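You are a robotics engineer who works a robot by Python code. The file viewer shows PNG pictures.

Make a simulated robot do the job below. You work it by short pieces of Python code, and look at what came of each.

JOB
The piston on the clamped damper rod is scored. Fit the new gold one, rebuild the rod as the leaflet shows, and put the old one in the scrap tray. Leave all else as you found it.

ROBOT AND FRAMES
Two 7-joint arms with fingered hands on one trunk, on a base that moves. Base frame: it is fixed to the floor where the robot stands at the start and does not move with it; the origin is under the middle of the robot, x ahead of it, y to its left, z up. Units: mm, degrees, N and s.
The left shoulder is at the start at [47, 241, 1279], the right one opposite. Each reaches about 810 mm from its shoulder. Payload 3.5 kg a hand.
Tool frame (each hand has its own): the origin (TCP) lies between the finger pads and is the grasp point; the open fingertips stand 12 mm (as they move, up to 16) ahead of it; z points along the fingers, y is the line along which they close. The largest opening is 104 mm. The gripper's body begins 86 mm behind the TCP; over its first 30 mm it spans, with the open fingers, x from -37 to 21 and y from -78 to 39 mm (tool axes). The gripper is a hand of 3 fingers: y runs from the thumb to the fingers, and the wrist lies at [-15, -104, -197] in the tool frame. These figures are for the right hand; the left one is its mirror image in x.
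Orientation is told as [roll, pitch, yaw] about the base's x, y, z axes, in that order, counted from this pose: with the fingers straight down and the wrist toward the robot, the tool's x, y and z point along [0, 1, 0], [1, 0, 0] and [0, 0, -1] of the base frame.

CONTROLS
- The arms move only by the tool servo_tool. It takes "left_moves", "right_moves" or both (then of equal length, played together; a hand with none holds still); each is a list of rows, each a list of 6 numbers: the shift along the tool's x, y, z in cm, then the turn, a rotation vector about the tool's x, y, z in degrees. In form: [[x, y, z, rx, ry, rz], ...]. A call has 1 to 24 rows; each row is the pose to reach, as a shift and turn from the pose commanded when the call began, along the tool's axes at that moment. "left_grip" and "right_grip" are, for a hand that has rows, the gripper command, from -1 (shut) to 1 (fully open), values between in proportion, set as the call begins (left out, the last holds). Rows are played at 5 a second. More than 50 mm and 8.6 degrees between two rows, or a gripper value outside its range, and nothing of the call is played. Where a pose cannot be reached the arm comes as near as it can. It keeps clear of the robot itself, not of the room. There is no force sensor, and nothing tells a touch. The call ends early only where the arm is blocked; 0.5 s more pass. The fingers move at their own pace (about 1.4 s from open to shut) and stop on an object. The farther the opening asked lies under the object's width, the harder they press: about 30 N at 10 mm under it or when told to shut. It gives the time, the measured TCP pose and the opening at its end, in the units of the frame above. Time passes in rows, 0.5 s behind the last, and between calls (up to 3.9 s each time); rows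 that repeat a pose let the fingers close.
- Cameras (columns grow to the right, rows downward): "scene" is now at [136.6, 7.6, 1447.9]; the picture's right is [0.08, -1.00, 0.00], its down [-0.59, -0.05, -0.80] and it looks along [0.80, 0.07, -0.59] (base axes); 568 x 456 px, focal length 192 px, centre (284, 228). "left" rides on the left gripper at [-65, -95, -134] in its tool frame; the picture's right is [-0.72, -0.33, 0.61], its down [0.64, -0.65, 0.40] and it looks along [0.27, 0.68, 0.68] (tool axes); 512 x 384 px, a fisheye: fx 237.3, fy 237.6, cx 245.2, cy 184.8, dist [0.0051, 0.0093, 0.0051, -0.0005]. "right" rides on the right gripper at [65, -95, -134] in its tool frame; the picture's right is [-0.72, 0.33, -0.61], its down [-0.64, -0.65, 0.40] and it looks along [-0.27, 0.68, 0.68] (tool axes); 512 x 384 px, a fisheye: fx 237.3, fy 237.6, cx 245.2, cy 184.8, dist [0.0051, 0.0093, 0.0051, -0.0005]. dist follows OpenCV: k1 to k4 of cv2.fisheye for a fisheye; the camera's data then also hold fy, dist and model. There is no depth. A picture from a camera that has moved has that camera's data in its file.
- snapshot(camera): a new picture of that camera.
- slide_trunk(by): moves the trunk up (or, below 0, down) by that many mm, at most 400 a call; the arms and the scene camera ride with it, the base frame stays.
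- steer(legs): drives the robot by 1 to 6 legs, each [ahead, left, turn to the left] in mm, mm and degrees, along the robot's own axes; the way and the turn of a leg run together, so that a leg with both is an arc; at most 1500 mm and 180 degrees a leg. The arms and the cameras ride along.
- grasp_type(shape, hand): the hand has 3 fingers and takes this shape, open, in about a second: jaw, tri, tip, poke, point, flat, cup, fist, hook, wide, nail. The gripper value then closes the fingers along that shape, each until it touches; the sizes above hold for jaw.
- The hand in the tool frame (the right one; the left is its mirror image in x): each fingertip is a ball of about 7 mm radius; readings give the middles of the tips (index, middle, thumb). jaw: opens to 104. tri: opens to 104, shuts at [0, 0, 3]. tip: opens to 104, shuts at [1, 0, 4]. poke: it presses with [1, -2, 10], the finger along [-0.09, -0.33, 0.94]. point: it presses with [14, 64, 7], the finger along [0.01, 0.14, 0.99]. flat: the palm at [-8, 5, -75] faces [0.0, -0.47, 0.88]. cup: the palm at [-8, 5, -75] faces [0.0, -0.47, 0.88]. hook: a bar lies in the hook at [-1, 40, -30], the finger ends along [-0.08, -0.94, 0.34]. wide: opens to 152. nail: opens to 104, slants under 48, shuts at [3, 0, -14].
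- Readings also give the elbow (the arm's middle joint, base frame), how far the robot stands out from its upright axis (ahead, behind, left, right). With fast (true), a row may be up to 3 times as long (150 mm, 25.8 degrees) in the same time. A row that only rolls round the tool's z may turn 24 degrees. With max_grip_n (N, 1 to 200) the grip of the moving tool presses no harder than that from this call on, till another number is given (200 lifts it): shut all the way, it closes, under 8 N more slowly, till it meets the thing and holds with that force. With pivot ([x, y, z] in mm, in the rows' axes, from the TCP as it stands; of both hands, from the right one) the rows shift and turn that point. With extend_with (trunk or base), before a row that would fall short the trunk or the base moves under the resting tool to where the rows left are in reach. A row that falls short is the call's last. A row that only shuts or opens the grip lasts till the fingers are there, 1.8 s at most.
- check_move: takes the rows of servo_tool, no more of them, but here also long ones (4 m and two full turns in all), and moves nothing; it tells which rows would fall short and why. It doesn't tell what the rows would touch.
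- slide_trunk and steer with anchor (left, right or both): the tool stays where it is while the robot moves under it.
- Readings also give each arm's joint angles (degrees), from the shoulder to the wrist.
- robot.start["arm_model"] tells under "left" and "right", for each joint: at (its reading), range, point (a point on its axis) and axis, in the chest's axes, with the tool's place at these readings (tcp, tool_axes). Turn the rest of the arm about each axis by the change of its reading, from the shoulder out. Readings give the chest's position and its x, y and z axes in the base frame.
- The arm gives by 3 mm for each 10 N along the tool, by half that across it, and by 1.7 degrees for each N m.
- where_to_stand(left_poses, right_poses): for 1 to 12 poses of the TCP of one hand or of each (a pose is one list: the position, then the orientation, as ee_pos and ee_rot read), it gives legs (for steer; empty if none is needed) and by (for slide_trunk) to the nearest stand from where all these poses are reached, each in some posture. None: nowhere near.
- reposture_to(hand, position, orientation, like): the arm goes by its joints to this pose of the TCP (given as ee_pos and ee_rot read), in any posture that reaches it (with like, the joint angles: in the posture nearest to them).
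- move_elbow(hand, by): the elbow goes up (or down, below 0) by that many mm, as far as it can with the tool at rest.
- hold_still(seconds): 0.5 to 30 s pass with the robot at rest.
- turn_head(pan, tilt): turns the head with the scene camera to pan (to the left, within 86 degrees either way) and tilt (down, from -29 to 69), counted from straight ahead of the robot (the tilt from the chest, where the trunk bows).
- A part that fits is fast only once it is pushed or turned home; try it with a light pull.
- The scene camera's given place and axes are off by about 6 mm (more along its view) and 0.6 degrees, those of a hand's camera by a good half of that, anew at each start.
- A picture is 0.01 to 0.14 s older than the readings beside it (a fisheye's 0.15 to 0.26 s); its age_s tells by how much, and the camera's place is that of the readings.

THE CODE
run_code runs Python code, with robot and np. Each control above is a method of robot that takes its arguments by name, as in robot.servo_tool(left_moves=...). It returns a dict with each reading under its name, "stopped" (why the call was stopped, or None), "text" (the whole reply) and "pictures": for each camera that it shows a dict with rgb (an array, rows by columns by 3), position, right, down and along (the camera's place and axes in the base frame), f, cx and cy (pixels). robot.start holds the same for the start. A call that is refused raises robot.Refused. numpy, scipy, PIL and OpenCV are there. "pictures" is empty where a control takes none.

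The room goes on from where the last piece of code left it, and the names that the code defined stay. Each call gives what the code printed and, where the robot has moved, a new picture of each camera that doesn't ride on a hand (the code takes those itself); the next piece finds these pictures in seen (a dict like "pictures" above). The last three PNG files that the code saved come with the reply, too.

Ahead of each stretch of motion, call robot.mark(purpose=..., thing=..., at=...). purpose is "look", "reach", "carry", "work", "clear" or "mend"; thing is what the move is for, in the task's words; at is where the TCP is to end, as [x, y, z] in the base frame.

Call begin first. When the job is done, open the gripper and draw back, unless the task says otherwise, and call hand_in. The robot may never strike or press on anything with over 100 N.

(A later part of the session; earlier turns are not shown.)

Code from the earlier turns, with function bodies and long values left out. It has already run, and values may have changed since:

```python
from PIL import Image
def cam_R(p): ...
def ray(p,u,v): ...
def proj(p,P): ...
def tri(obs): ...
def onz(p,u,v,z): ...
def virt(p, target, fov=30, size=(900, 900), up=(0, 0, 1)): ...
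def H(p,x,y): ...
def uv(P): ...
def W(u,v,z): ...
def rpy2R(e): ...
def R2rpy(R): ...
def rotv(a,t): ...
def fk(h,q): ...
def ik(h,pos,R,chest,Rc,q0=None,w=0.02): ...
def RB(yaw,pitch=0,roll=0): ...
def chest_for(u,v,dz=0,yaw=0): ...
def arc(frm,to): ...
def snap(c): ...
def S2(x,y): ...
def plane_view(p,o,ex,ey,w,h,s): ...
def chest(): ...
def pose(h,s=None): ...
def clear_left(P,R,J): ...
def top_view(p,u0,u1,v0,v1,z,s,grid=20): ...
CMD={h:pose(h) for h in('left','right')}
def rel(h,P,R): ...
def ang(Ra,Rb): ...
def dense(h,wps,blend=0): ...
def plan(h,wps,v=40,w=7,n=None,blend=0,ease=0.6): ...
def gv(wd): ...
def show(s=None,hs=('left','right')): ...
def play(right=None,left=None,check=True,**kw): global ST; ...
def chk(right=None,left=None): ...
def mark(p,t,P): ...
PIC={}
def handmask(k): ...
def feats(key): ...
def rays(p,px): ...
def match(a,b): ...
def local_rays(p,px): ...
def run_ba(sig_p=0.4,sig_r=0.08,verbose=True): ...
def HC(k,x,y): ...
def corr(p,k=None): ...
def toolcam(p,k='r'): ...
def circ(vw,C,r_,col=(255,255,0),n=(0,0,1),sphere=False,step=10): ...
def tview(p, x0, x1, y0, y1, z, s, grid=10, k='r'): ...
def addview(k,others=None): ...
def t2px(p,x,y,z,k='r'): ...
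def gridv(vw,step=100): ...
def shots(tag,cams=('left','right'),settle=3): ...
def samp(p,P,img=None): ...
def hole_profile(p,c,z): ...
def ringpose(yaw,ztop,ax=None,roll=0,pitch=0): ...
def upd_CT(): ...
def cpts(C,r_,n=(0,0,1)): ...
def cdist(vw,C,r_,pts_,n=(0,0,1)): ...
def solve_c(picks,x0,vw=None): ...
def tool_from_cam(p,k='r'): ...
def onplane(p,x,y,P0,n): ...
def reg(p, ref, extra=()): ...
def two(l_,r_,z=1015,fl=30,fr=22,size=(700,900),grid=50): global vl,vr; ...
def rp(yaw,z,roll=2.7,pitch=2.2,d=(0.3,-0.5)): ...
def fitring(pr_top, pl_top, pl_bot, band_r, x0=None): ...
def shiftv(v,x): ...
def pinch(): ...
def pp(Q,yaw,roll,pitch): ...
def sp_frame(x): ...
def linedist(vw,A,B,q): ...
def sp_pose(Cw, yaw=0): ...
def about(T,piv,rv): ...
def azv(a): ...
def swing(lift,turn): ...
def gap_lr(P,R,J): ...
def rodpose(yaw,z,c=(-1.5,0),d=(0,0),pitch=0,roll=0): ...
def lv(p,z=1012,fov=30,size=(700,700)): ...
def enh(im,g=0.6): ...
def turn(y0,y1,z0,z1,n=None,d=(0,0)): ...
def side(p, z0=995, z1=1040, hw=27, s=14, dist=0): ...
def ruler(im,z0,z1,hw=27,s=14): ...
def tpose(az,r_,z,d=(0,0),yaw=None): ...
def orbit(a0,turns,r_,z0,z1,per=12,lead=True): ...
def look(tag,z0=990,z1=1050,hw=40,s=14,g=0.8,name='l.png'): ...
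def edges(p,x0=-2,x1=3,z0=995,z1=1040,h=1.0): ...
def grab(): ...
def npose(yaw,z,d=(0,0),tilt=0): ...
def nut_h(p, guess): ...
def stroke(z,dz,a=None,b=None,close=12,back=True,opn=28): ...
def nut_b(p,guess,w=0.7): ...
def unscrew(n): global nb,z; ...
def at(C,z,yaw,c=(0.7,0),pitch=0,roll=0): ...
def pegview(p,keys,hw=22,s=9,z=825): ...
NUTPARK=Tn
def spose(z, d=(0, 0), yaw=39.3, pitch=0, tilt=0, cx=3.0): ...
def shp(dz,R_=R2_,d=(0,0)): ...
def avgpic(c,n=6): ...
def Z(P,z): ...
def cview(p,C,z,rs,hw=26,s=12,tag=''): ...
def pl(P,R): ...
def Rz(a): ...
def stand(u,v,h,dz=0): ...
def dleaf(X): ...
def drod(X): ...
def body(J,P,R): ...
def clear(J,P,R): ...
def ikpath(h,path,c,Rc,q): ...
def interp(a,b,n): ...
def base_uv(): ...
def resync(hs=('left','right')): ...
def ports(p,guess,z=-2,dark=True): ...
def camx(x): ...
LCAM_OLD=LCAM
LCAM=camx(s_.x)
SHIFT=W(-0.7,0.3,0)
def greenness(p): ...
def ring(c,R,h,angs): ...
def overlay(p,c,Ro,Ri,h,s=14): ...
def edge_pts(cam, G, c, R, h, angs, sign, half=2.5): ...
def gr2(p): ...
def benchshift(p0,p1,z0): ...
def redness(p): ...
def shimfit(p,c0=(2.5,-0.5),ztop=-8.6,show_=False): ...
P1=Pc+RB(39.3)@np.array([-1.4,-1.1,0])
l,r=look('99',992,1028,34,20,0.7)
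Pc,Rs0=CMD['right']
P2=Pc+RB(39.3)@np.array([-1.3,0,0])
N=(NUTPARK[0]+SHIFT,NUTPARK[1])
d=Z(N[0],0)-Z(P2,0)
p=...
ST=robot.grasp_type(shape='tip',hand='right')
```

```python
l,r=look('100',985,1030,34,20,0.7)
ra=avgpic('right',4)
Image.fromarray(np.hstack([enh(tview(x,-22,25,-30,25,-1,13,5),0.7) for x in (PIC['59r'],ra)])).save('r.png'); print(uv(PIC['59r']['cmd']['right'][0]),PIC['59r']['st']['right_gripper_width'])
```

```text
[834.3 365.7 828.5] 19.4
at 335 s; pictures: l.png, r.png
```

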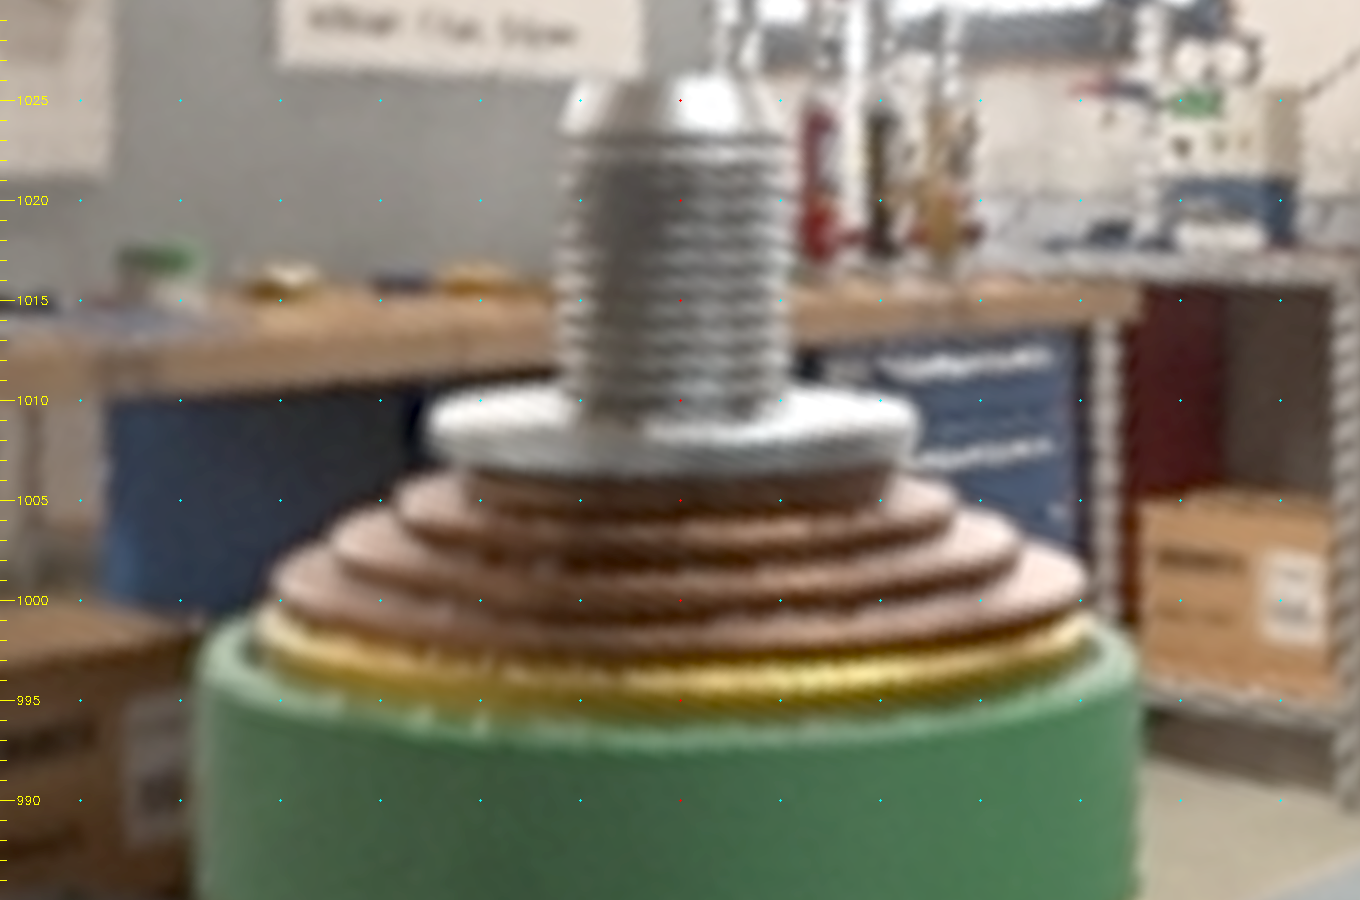

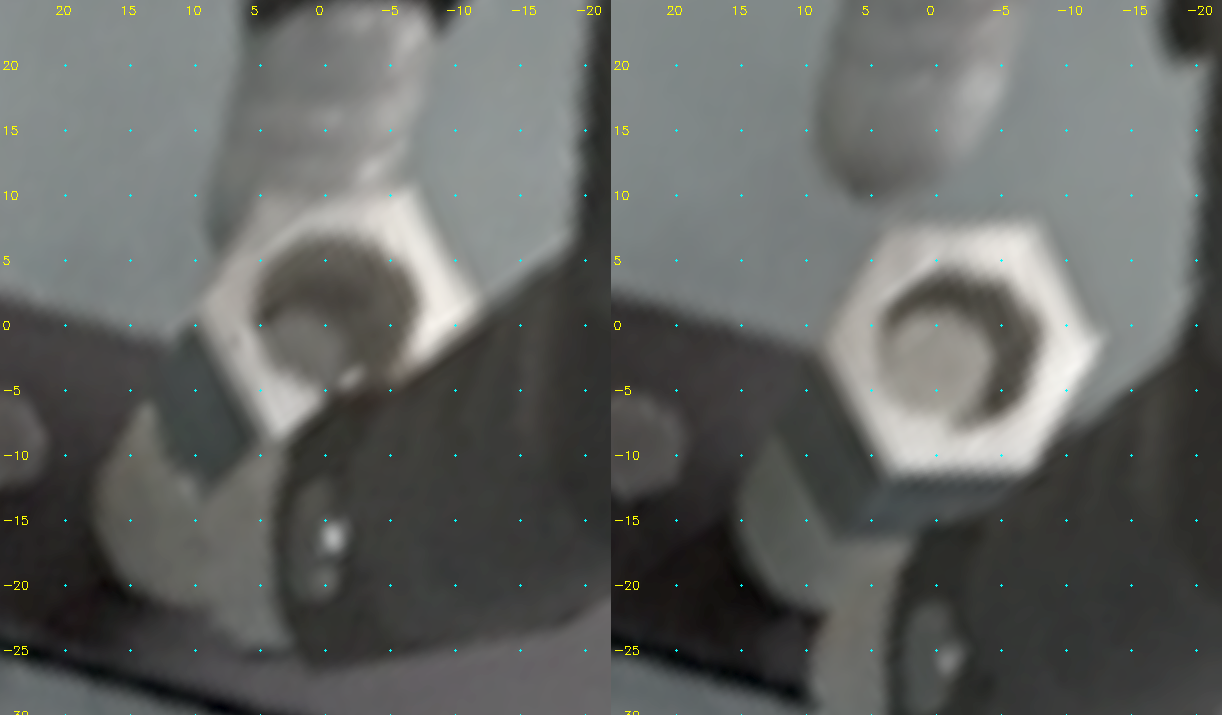

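```python
Pc,Rn=CMD['right']; G=(Pc+Rn@np.array([-2.5,-1.0,0.9]),Rn)
mark('reach','nut',G[0])
play(right=plan('right',[G],n=2))
play(right=[G]*3,right_grip=gv(12),max_grip_n=12)
print(ST['right_gripper_width'],ST['right_fingertips'])
Pc=G[0]; Y0,Y1=5,127
T=npose(127,1036,d=(-0.7,0.3)); d=Z(T[0],0)-Z(Pc,0)
p=[(Z(Pc,z),Rn) for z in(829,835,845)]
CMDs=CMD['right']; CMD['right']=p[-1]
p+=plan('right',[(Z(Pc,900),RB(30)),(Z(Pc+0.1*d,1040),RB(70)),(Z(Pc+0.6*d,1055),RB(100)),(Z(T[0],1050),RB(120)),T],v=36,w=7.4,blend=14,ease=0.3); CMD['right']=CMDs
print(len(p)); chk(right=p)
for (q,e,J),p_ in zip(ikpath('right',p,*chest(),ST['right_joint angles']),p): print(uv(p_[0]).round(),round(R2rpy(p_[1])[2]+30.2),q.round(),round(e,1))
```

```text
17.2 [[0.0, 14.3, 4.3], [-9.6, -3.0, -55.5], [-0.1, -14.3, 1.7]]
21
every row is in reach
right fingertips at the last pose, as now bent (base frame): [[950.0, 15.0, 1033.0], [960.0, -1.0, 1093.0], [953.0, -13.0, 1035.0]]
[833. 363. 829.] 16 [ 51.  33. -81.  95.  21. -55.  60.] 0.0
[833. 363. 835.] 16 [ 51.  34. -80.  96.  21. -56.  60.] 0.0
[833. 363. 845.] 16 [ 52.  34. -80.  97.  22. -57.  59.] 0.0
[833. 363. 863.] 21 [ 55.  36. -81. 100.  27. -56.  54.] 0.0
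[833. 363. 883.] 26 [ 58.  38. -81. 102.  32. -55.  48.] 0.0
[833. 364. 905.] 32 [ 61.  40. -82. 104.  39. -53.  41.] 0.0
[833. 366. 926.] 38 [ 65.  41. -82. 104.  46. -52.  33.] 0.0
[833. 367. 949.] 44 [ 68.  42. -82. 105.  55. -51.  24.] 0.0
[833. 369. 972.] 51 [ 71.  43. -81. 104.  64. -51.  13.] 0.0
[833. 371. 996.] 57 [ 74.  43. -80. 103.  73. -53.   2.] 0.0
[ 832.  373. 1021.] 64 [ 76.  42. -78. 101.  82. -56.  -8.] 0.0
[ 832.  378. 1040.] 72 [ 78.  40. -76.  98.  89. -60. -18.] 0.0
[ 830.  392. 1044.] 79 [ 78.  37. -75.  95.  93. -62. -26.] 0.0
[ 829.  405. 1048.] 86 [ 79.  34. -74.  91.  97. -65. -34.] 0.0
[ 828.  419. 1051.] 92 [ 79.  30. -74.  87. 100. -69. -41.] 0.0
[ 826.  432. 1054.] 99 [ 80.  26. -73.  82. 103. -72. -48.] 0.0
[ 825.  446. 1054.] 106 [ 80.  22. -73.  78. 104. -76. -54.] 0.0
[ 823.  460. 1052.] 112 [ 81.  18. -73.  73. 106. -79. -61.] 0.0
[ 822.  474. 1051.] 117 [ 81.  14. -74.  68. 107. -82. -66.] 0.0
[ 821.  480. 1045.] 122 [ 81.  11. -74.  63. 108. -85. -72.] 0.0
[ 821.  480. 1036.] 127 [ 81.   9. -74.  59. 108. -87. -78.] 0.0
at 338 s; pictures: scene
```

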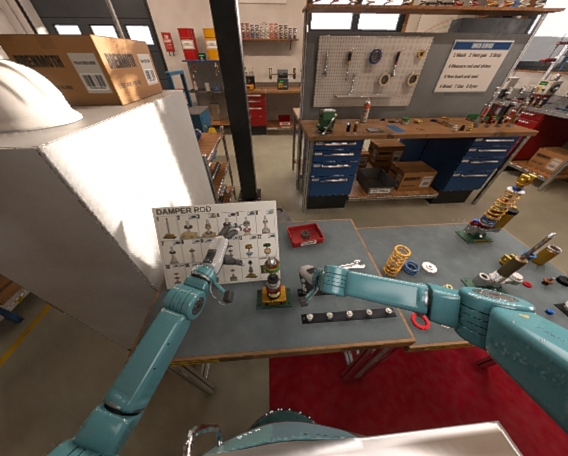

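```python
T=npose(127,1039,d=(-0.7,0.3))
p[-2]=(Z(p[-2][0],1046),p[-2][1]); p[-1]=(Z(T[0],1040.5),RB(126.5)); p+=[T,T]
mark('carry','nut',T[0])
play(right=p); show(hs=['right']); print(ST['right_fingertips'])
```

```text
right uvz [ 822.6  480.4 1039.9] rpy [ -0.3   0.3 126.7] err [1.5 0.6 0.9] 0.5deg w 17.0 q [82, 9, -77, 60, 110, -86, -78]
t 342.9 stopped None chest [ 373.4  474.7 1283.3]
[[-0.3, 13.7, 3.3], [-9.3, -1.7, -59.2], [-0.1, -14.3, 1.7]]
at 343 s; pictures: scene
```

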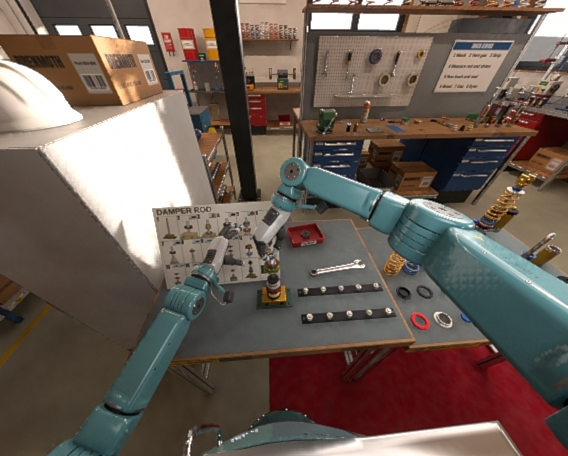

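```python
l,r=look('101',1012,1052,28,20,0.7)
ra=avgpic('right',4); PIC['101ra']=ra
Image.fromarray(enh(tview(ra,-22,38,-48,22,-1,13,5),0.7)).save('r.png')
```

```text
at 343 s; pictures: l.png, r.png
```

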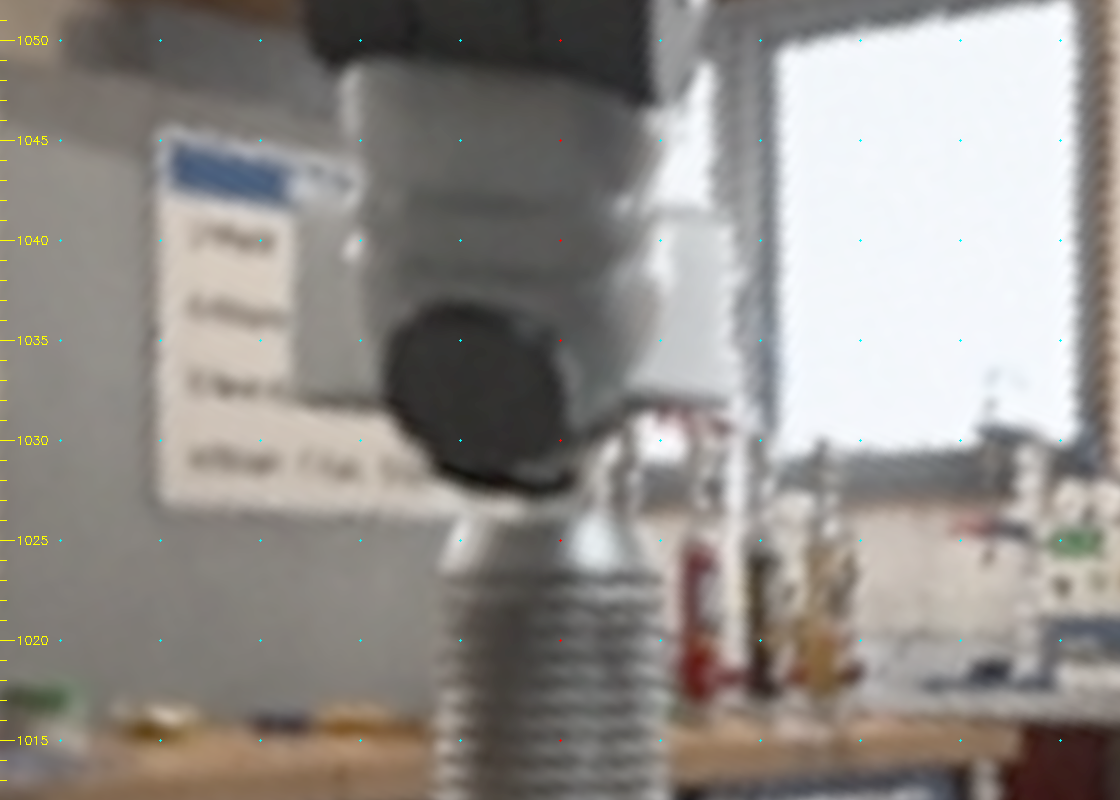

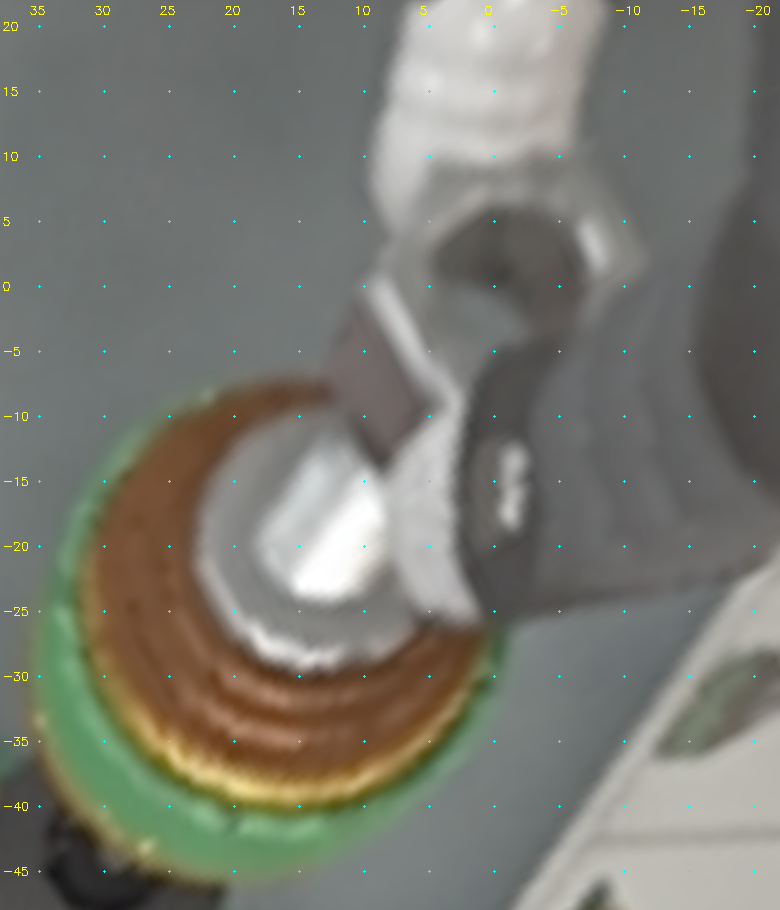

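```python
Pc,Rn=CMD['right']; P1=Pc+Rn@np.array([1.9,-1.2,0])
mark('carry','nut',Z(P1,1020))
play(right=[(Z(P1,z),Rn) for z in(1038,1036,1033.5,1031,1028,1025,1022.5,1020.7,1020,1020)])
show(hs=['right']); print(ST['right_fingertips'])
print(uv(P1-npose(127,1020)[0]))
```

```text
right uvz [ 821.2  478.3 1021.3] rpy [ -0.3   0.2 126.6] err [0.9 0.6 1.3] 0.5deg w 17.4 q [80, 9, -77, 60, 109, -84, -79]
t 345.0 stopped None chest [ 373.2  474.6 1283.4]
[[-0.3, 13.7, 3.3], [-9.3, -1.7, -59.2], [-0.3, -14.5, 2.7]]
[-1.5 -1.8 19. ]
at 345 s; pictures: scene
```

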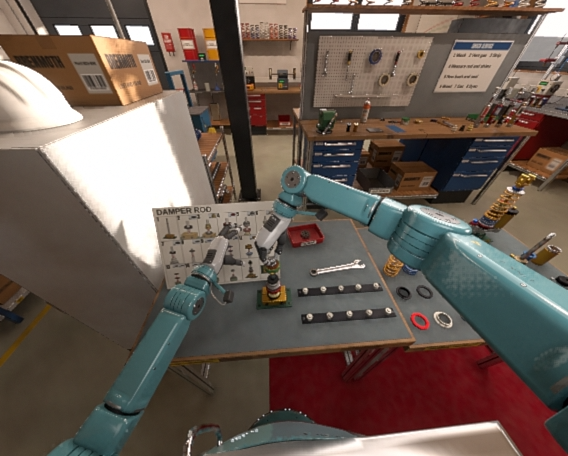

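```python
l,r=look('102',998,1038,28,20,0.7)
ra=avgpic('right',4)
Image.fromarray(enh(tview(ra,-22,38,-48,22,-1,13,5),0.7)).save('r.png')
```

```text
at 345 s; pictures: l.png, r.png
```

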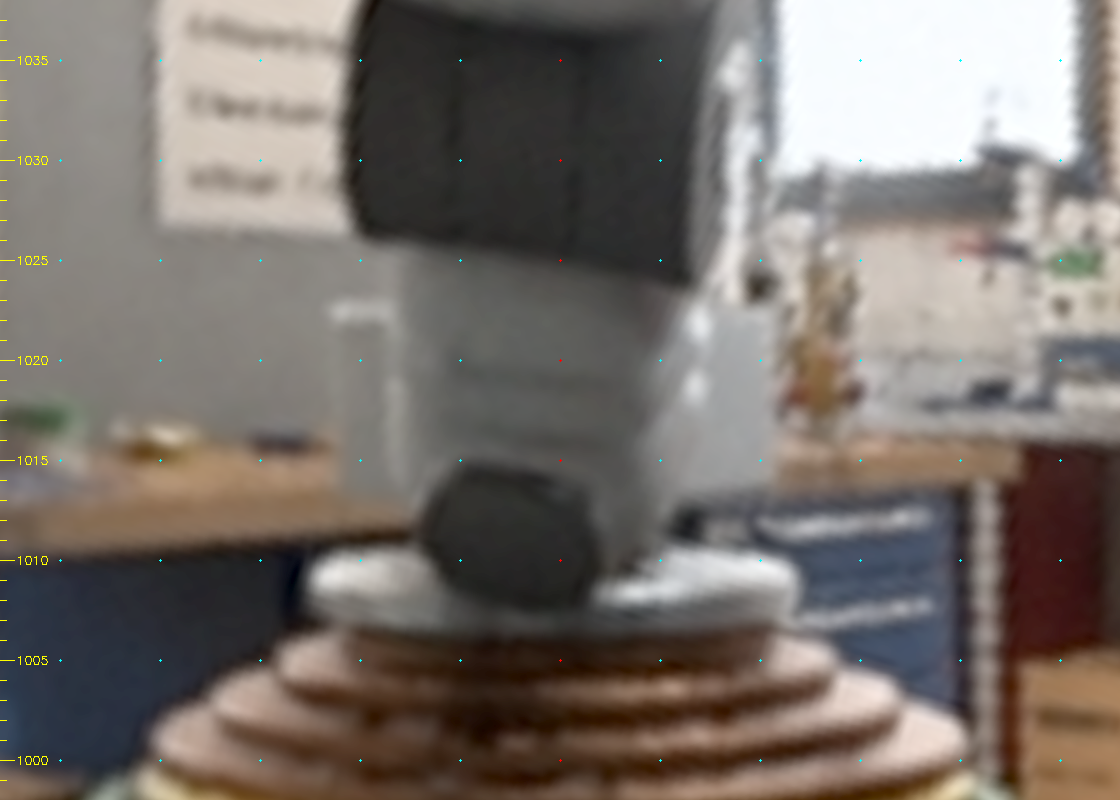

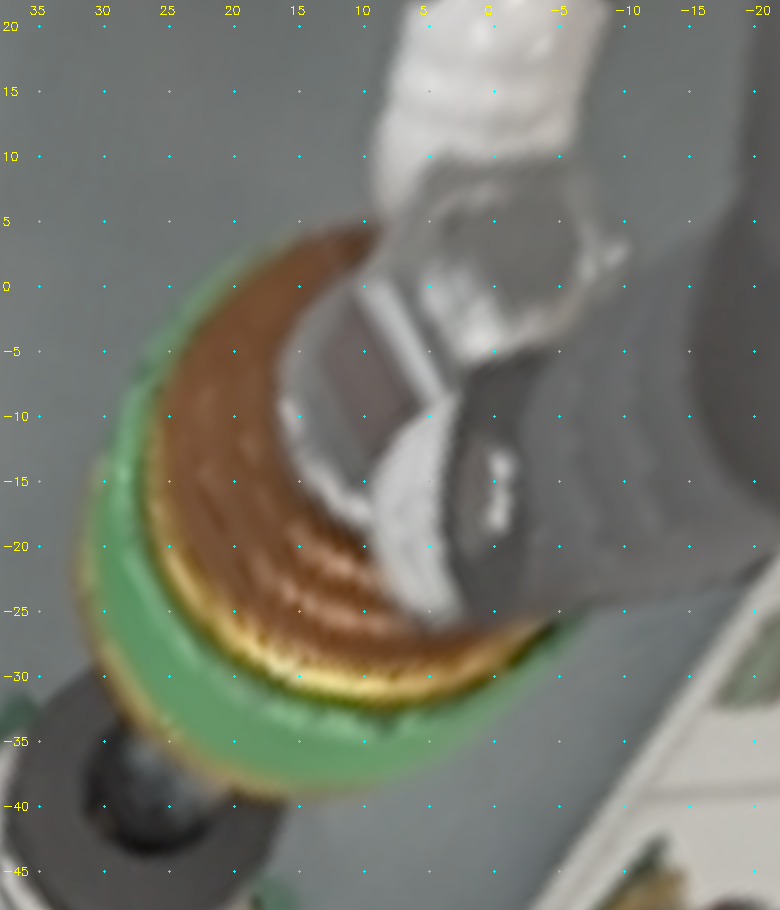

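```python
NC=W(820.85,477.5,0)
def npose(yaw,z,d=(0,0),tilt=0):
    R=RB(yaw); return (NC+W(d[0],d[1],z)-R@np.array([-0.1,0.1,0]),R)
def cw(z,dz=-0.45,first=False,back=True,znext=None,a=127,b=5,close=12):
    rows=[] if first else [CMD['right']]*2
    play(right=rows+turn(a,b,z,z+dz,7),right_grip=gv(close))
    t=np.array(ST['right_fingertips']); info=(float(round(t[0,1]-t[2,1],1)),t[0].tolist(),t[2].tolist(),uv(pose('right')[0]-CMD['right'][0]).round(1).tolist())
    if ST['stopped']: return False
    if back: play(right=[CMD['right']]+turn(b,a,z+dz,z+dz if znext is None else znext,7),right_grip=gv(28))
    print(info,ST['clock']); return not ST['stopped']
mark('work','nut',npose(5,1017)[0])
cw(1020,-0.7,first=True,back=False)
```

```text
(26.7, [-0.3, 13.7, 3.3], [-0.4, -13.0, 2.5], [0.4, 0.4, 1.6]) 346.8
at 347 s; pictures: scene
```

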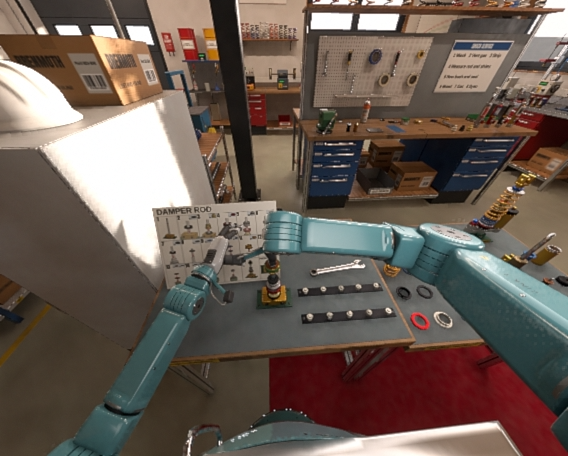

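```python
l,r=look('103',998,1038,28,20,0.7)
print(edges(l,-3,3)); print(edges(reg(PIC['55l'],LCAM),-3,3))
Image.fromarray(enh(tview(r,-22,38,-38,22,-1,13,5),0.7)).save('r.png')
```

```text
[(1038.31, 1.6), (1028.25, -1.1), (1025.62, -3.7), (1023.31, -3.5), (1022.44, 4.2), (1021.62, -1.8), (1012.62, -2.7), (1009.75, 2.8), (1007.31, -3.2), (1005.06, 2.6), (1004.19, -2.3), (1002.75, 3.1), (1001.88, -2.2), (1000.25, 2.7), (999.38, -1.8), (998.25, 5.7), (997.31, -4.7), (995.69, 2.5)]
[(1030.25, -1.7), (1028.12, -1.5), (1025.12, -1.2), (1022.62, -3.2), (1021.88, 2.2), (1012.31, -2.9), (1009.19, 1.4), (1008.44, 1.4), (1006.69, -3.5), (1004.31, 2.0), (1003.5, -1.7), (1002.0, 2.6), (1001.12, -1.9), (999.5, 3.2), (998.62, -2.1), (997.31, 1.9), (996.5, -1.2)]
at 347 s; pictures: l.png, r.png
```

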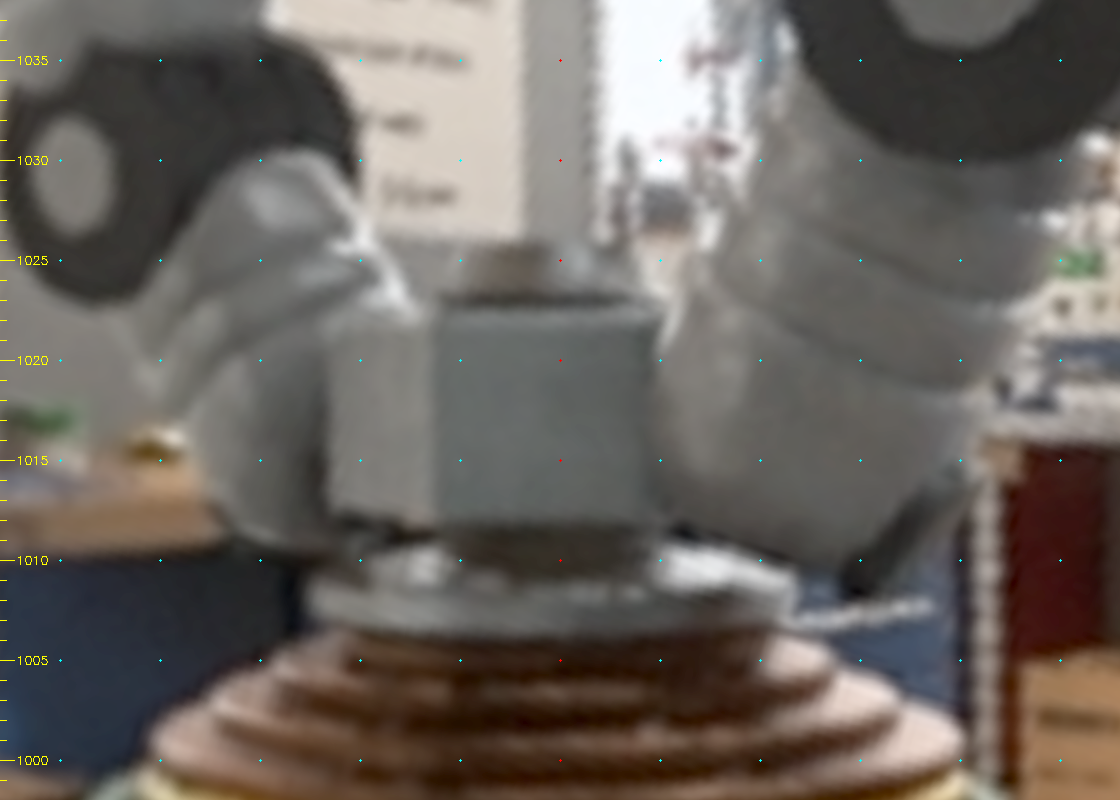

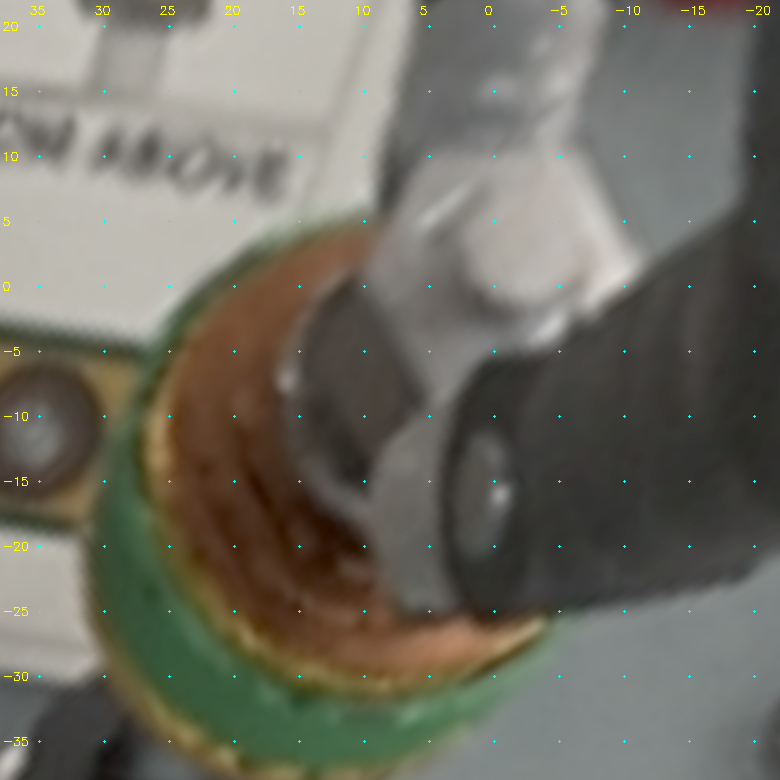

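```python
def back(z0,z1): play(right=[CMD['right']]+turn(5,127,z0,z1,7),right_grip=gv(28))
back(1019.3,1019.7)
cw(1019.7,-0.55,znext=1019.4) and cw(1019.4,-0.55,znext=1019.1) and cw(1019.1,-0.55,back=False)
```

```text
(29.0, [-0.2, 13.8, 2.3], [0.3, -15.2, 2.6], [0.3, -0.1, 0.8]) 356.0
(28.6, [0.2, 13.8, 2.8], [-1.4, -14.8, 2.9], [1.3, -0.8, 0.9]) 362.0
(29.0, [0.4, 14.0, 3.2], [0.0, -15.0, 1.8], [0.5, -0.3, 1.7]) 365.1
at 365 s; pictures: scene
```

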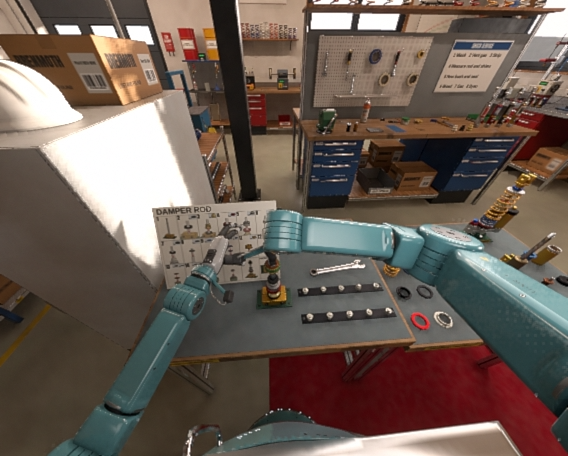

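```python
l,r=look('104',998,1038,28,20,0.7)
print(edges(l,-3,3))
```

```text
[(1038.19, 1.7), (1028.19, -1.1), (1025.62, -3.8), (1023.25, -3.3), (1022.5, 1.6), (1021.88, -2.1), (1021.12, 4.6), (1020.25, -1.8), (1011.31, -2.3), (1009.62, 2.9), (1007.31, -3.1), (1005.0, 2.6), (1004.19, -2.0), (1002.69, 3.2), (1001.81, -2.2), (1000.31, 2.5), (999.38, -2.1), (998.19, 5.4), (997.31, -4.1), (995.56, 1.9)]
at 365 s; pictures: l.png
```

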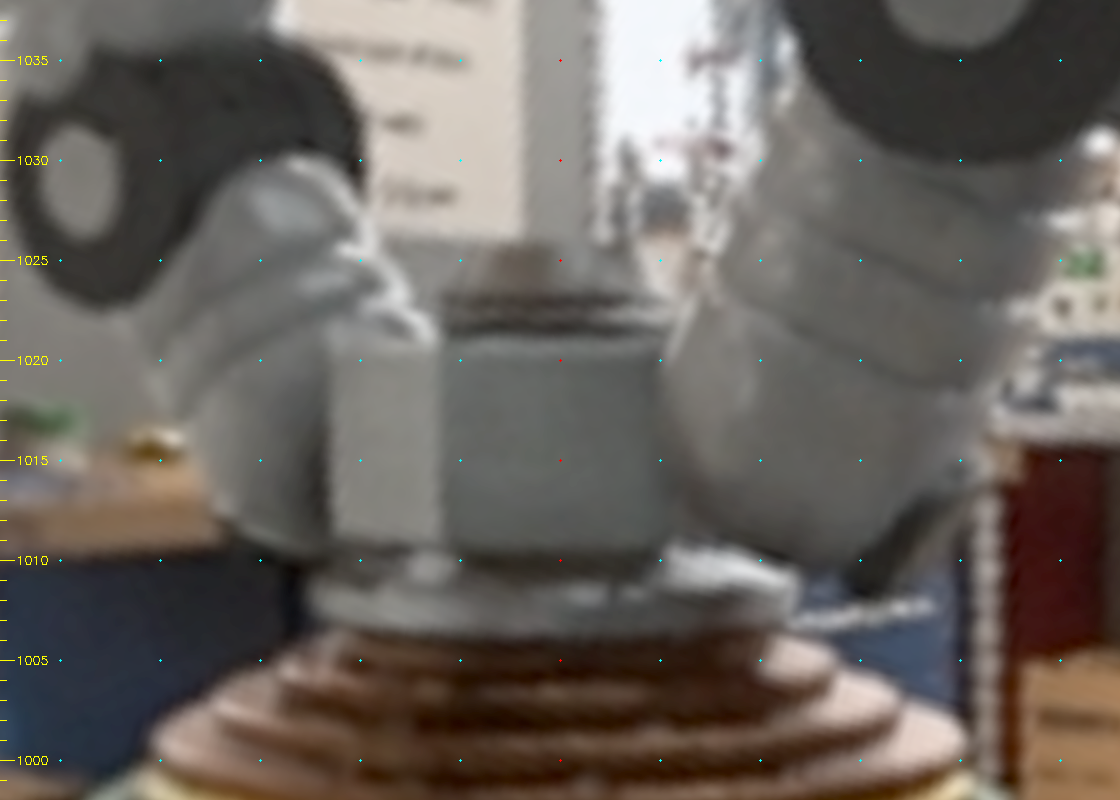

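```python
back(1018.55,1018.8)
cw(1018.8,-0.5,znext=1018.6) and cw(1018.6,-0.5,znext=1018.4) and cw(1018.4,-0.5,znext=1018.2) and cw(1018.2,-0.5,back=False)
```

```text
(29.7, [0.9, 12.7, 4.6], [0.5, -17.0, 3.1], [0.9, 0.3, 1.6]) 374.1
(28.8, [0.5, 12.4, 4.9], [0.0, -16.4, 2.2], [1.4, 0.8, 0.7]) 380.0
(28.4, [-0.5, 13.1, 3.9], [-1.2, -15.3, 2.0], [1.2, 0.6, 0.6]) 385.8
(27.6, [0.5, 13.2, 2.1], [0.4, -14.4, 3.3], [0.1, 0.6, 0.6]) 388.7
at 389 s; pictures: scene
```

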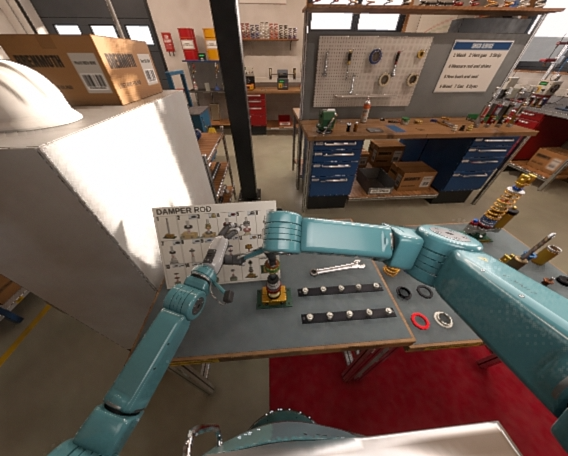

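```python
l,r=look('105',998,1038,28,20,0.7)
print(edges(l,-3,3))
Image.fromarray(enh(tview(r,-22,38,-38,22,-1,13,5),0.7)).save('r.png')
```

```text
[(1038.31, 1.7), (1028.25, -1.2), (1025.62, -3.7), (1023.31, -3.8), (1022.5, 1.7), (1021.81, -2.8), (1019.56, 4.9), (1018.62, -1.7), (1010.56, -1.1), (1009.38, 2.6), (1008.56, -1.1), (1007.12, -3.2), (1004.88, 2.6), (1004.0, -2.1), (1002.56, 3.0), (1001.69, -2.1), (1000.25, 2.3), (999.38, -2.0), (998.25, 5.8), (997.38, -4.6), (995.62, 2.2)]
at 389 s; pictures: l.png, r.png
```

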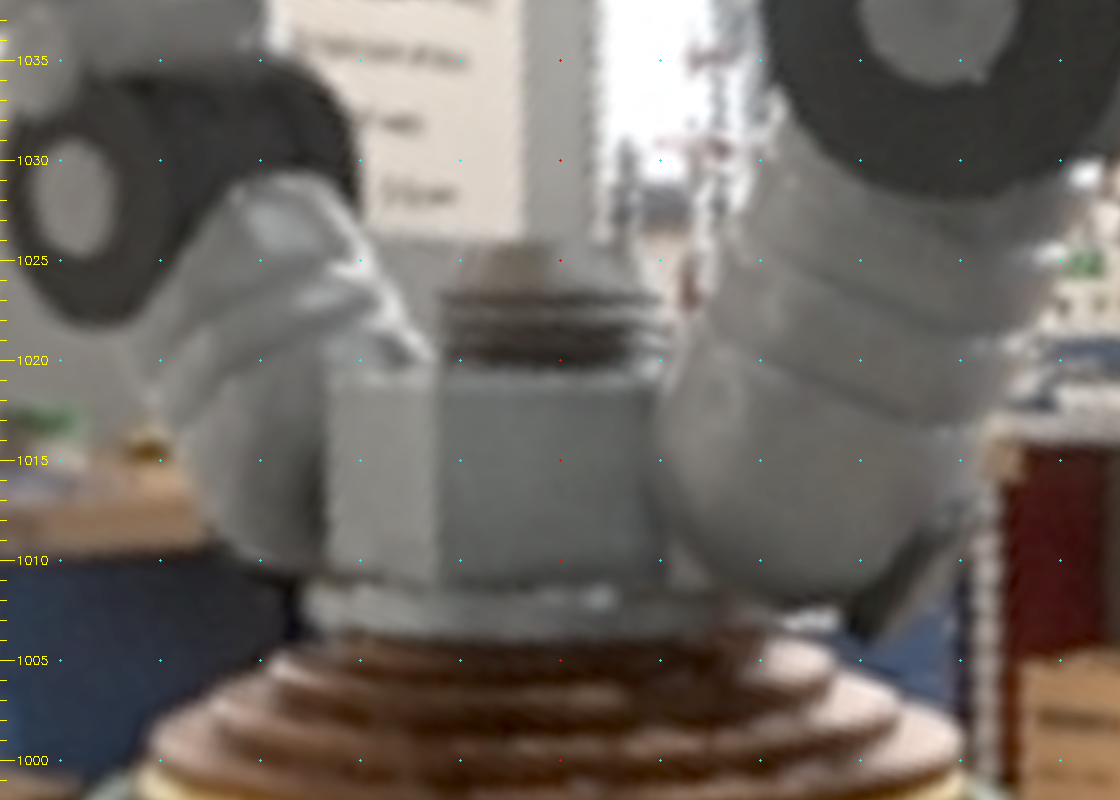

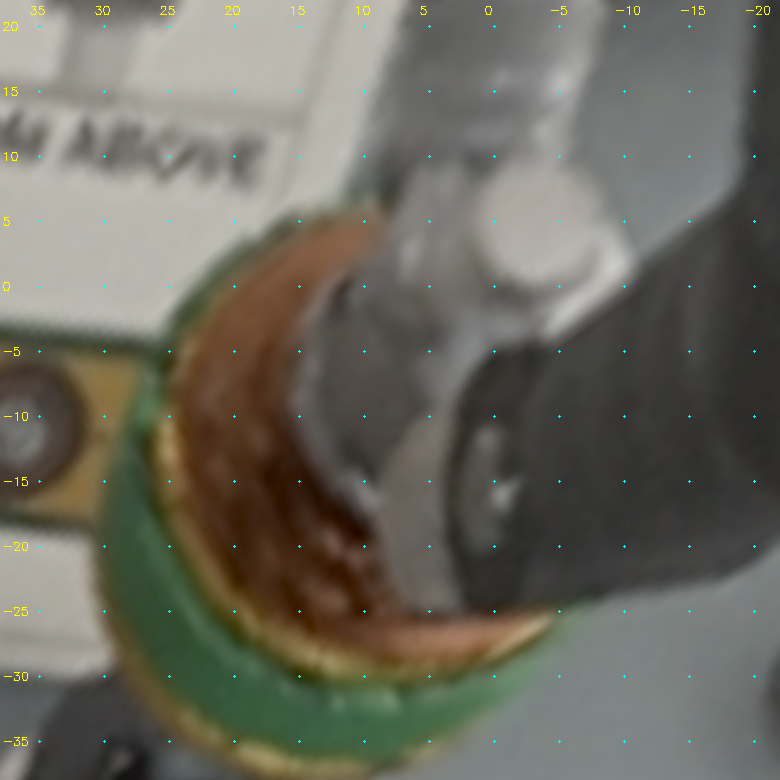

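```python
back(1017.7,1018.1)
cw(1018.1,-0.45,znext=1017.9) and cw(1017.9,-0.45,back=False)
```

```text
(28.5, [-0.4, 13.1, 2.2], [-1.7, -15.4, 3.4], [0.5, -0.6, 0.4]) 398.1
(28.5, [1.3, 14.2, 3.9], [-3.4, -14.3, 2.6], [1.8, 0.8, 0.2]) 400.8
at 401 s; pictures: scene
```

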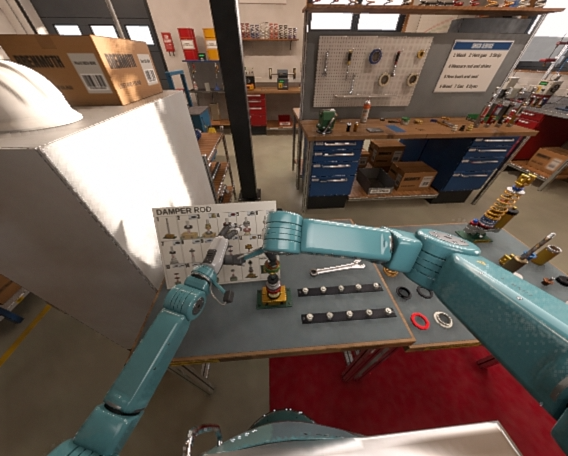

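```python
l,r=look('106',998,1038,28,20,0.7)
print(edges(l,-3,3))
Image.fromarray(enh(tview(r,-22,38,-38,22,-1,13,5),0.7)).save('r.png')
LN=LCAM; LCAM=LCAM_OLD
for k in ('3l','14l','55l'): print(k,edges(PIC[k],-3,3))
Image.fromarray(ruler(enh(side(PIC['14l'],998,1038,28,20),0.7),998,1038,28,20)).save('o.png')
LCAM=LN
```

```text
[(1038.31, 1.7), (1028.25, -1.2), (1025.56, -3.6), (1023.25, -3.4), (1022.44, 1.6), (1021.75, -2.4), (1018.75, 6.6), (1017.88, -3.6), (1008.88, 1.5), (1006.62, -3.5), (1004.62, 2.0), (1003.75, -1.6), (1002.25, 2.6), (1001.44, -1.8), (999.94, 2.6), (999.06, -2.4), (998.0, 5.5), (997.12, -4.3), (995.38, 1.8)]
3l [(1030.62, -1.4), (1029.38, -1.2), (1025.69, 2.0), (1023.31, -6.5), (1022.5, 2.7), (1021.88, -4.1), (1020.75, -1.9), (1020.12, 1.7), (1019.5, -2.2), (1018.25, 8.6), (1017.38, -6.7), (1008.44, 4.0), (1007.62, -4.1), (1006.19, -3.2), (1004.25, 2.9), (1003.38, -2.4), (1002.19, 3.3), (1001.19, -3.3), (999.88, 3.3), (998.94, -2.8), (997.81, 2.9), (996.88, -2.3), (995.31, 2.4)]
14l [(1031.69, -1.7), (1030.56, 5.0), (1028.81, -1.1), (1025.69, -2.7), (1023.25, -3.5), (1022.44, 1.6), (1021.81, -2.5), (1019.38, -1.5), (1018.19, 9.9), (1017.25, -6.8), (1008.38, 4.5), (1007.5, -4.2), (1006.06, -3.2), (1004.12, 2.7), (1003.25, -2.2), (1002.06, 3.0), (1001.06, -3.0), (999.69, 3.7), (998.75, -3.1), (997.62, 3.0), (996.75, -2.4), (995.25, 1.3)]
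55l [(1030.75, -1.9), (1028.69, -3.0), (1026.25, 1.1), (1025.5, -1.8), (1023.06, -3.8), (1022.31, 2.0), (1012.75, -3.1), (1009.62, 2.3), (1007.12, -3.4), (1004.88, 2.6), (1004.0, -2.3), (1002.5, 3.0), (1001.62, -2.4), (1000.06, 3.5), (999.12, -2.5), (997.88, 1.9), (997.0, -1.2), (995.31, 2.3)]
at 401 s; pictures: l.png, r.png, o.png
```

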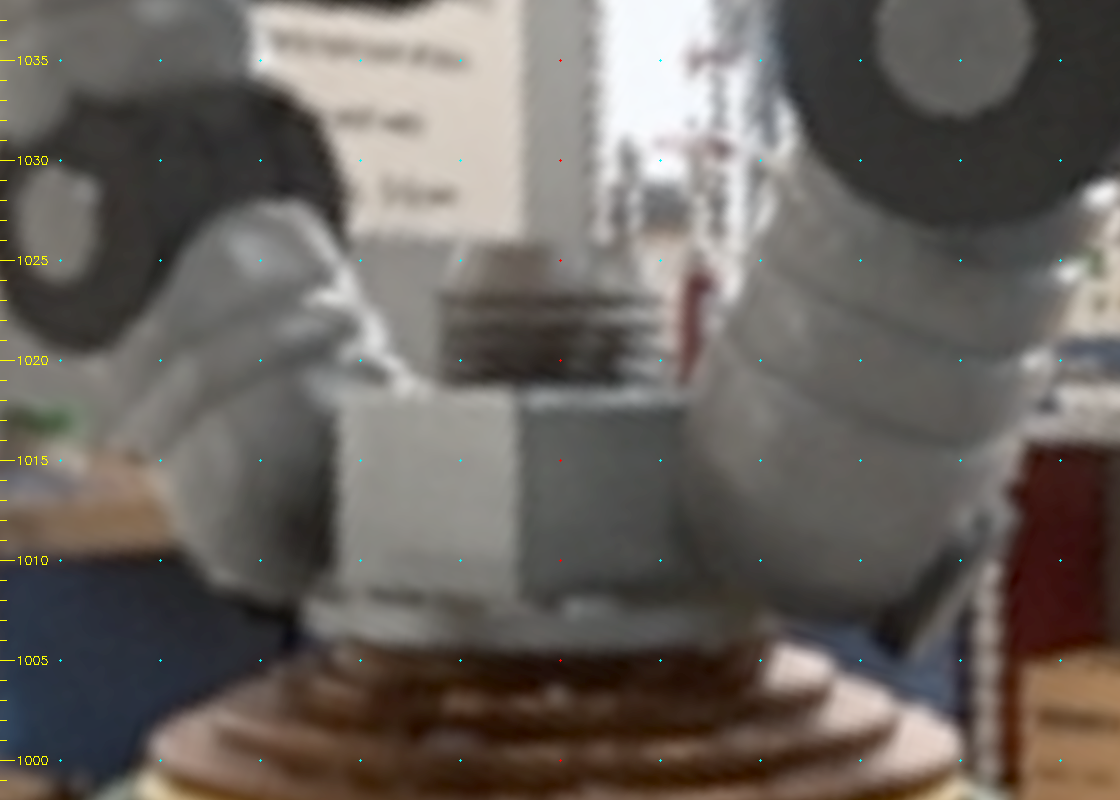

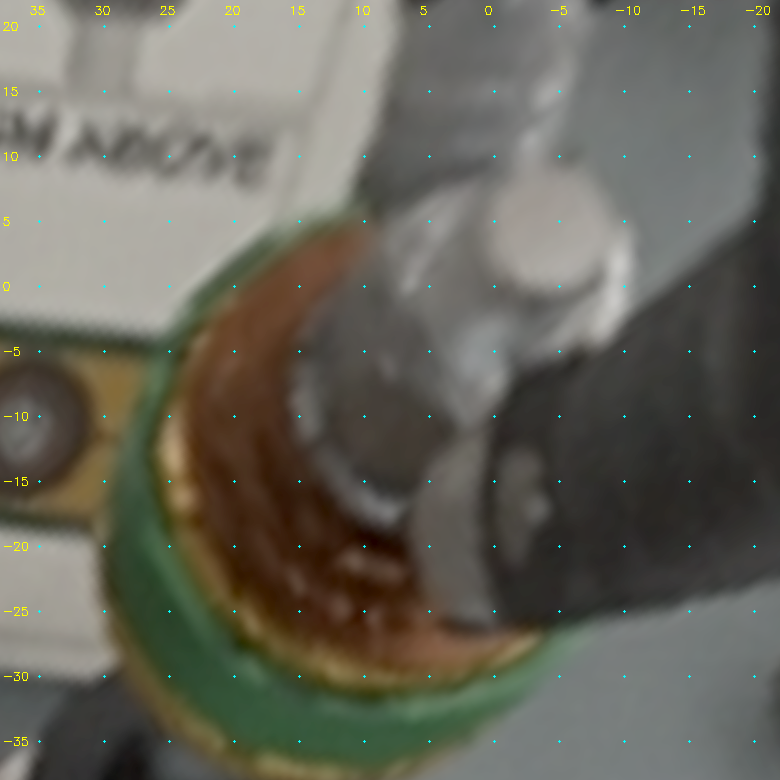

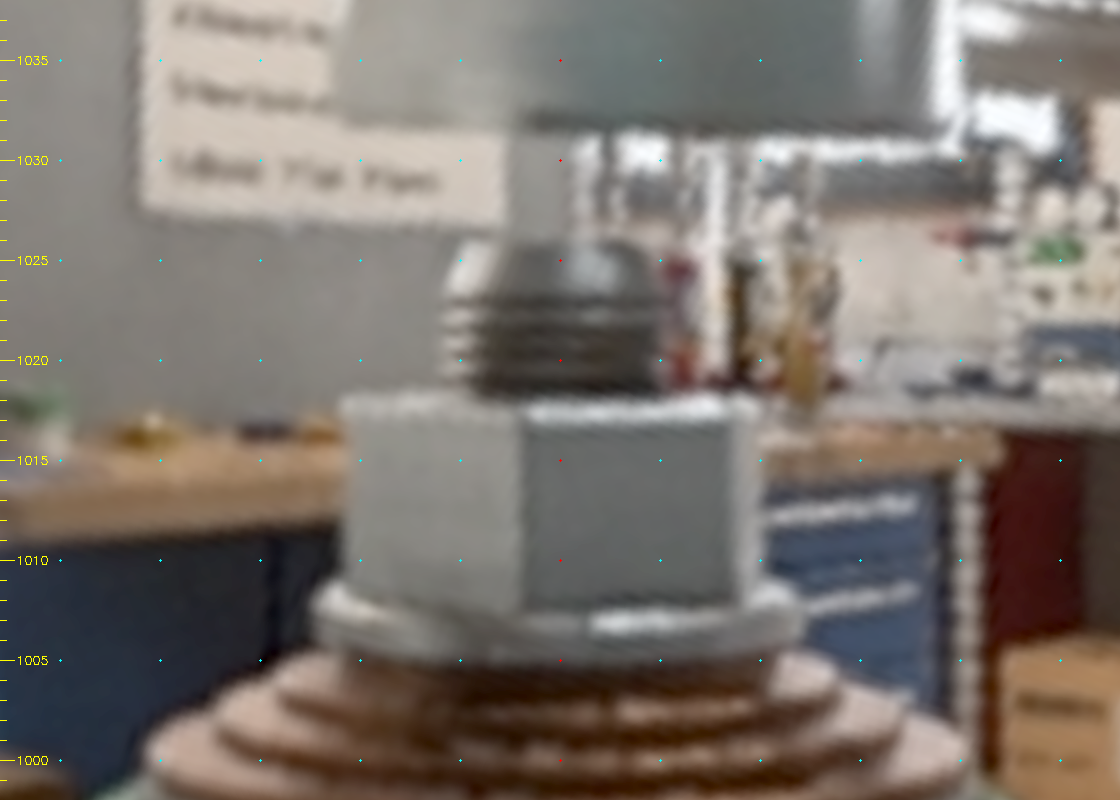

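```python
play(right=[CMD['right']]+turn(5,93,1017.45,1018.2,5),right_grip=gv(28))
play(right=[CMD['right']]*3+turn(93,-8,1018.2,1017.8,8)+[npose(-8,1017.8)],right_grip=gv(10),max_grip_n=16)
show(hs=['right']); print(ST['right_fingertips'])
```

```text
right uvz [ 822.7  476.9 1017.5] rpy [ 0.3 -0.5 -7.9] err [ 1.9 -0.8 -0.3] 0.6deg w 14.8 q [73, 12, -80, 103, 33, -101, 89]
t 406.4 stopped None chest [ 374.1  472.3 1282.7]
[[1.5, 13.3, 3.5], [-8.3, -3.2, -58.7], [-3.4, -16.4, 2.5]]
at 406 s; pictures: scene
```

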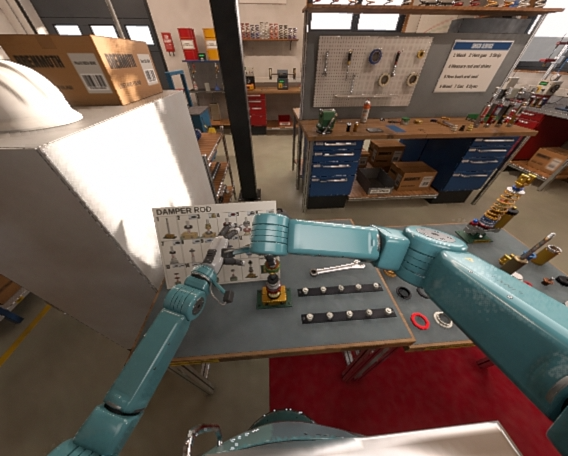

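```python
l,r=look('107',998,1038,28,20,0.7)
print(edges(l,-3,3))
Image.fromarray(enh(tview(r,-22,38,-38,22,-1,13,5),0.7)).save('r.png')
```

```text
[(1039.69, -1.0), (1036.81, 2.4), (1025.62, -3.4), (1023.19, -3.4), (1022.44, 1.6), (1021.75, -2.5), (1018.62, 5.3), (1017.69, -3.2), (1008.75, 3.2), (1007.88, -2.0), (1006.38, -2.6), (1004.38, 2.3), (1003.5, -1.8), (1002.19, 2.2), (1001.25, -1.8), (999.75, 2.9), (998.88, -2.2), (997.75, 4.6), (996.88, -3.6)]
at 406 s; pictures: l.png, r.png
```

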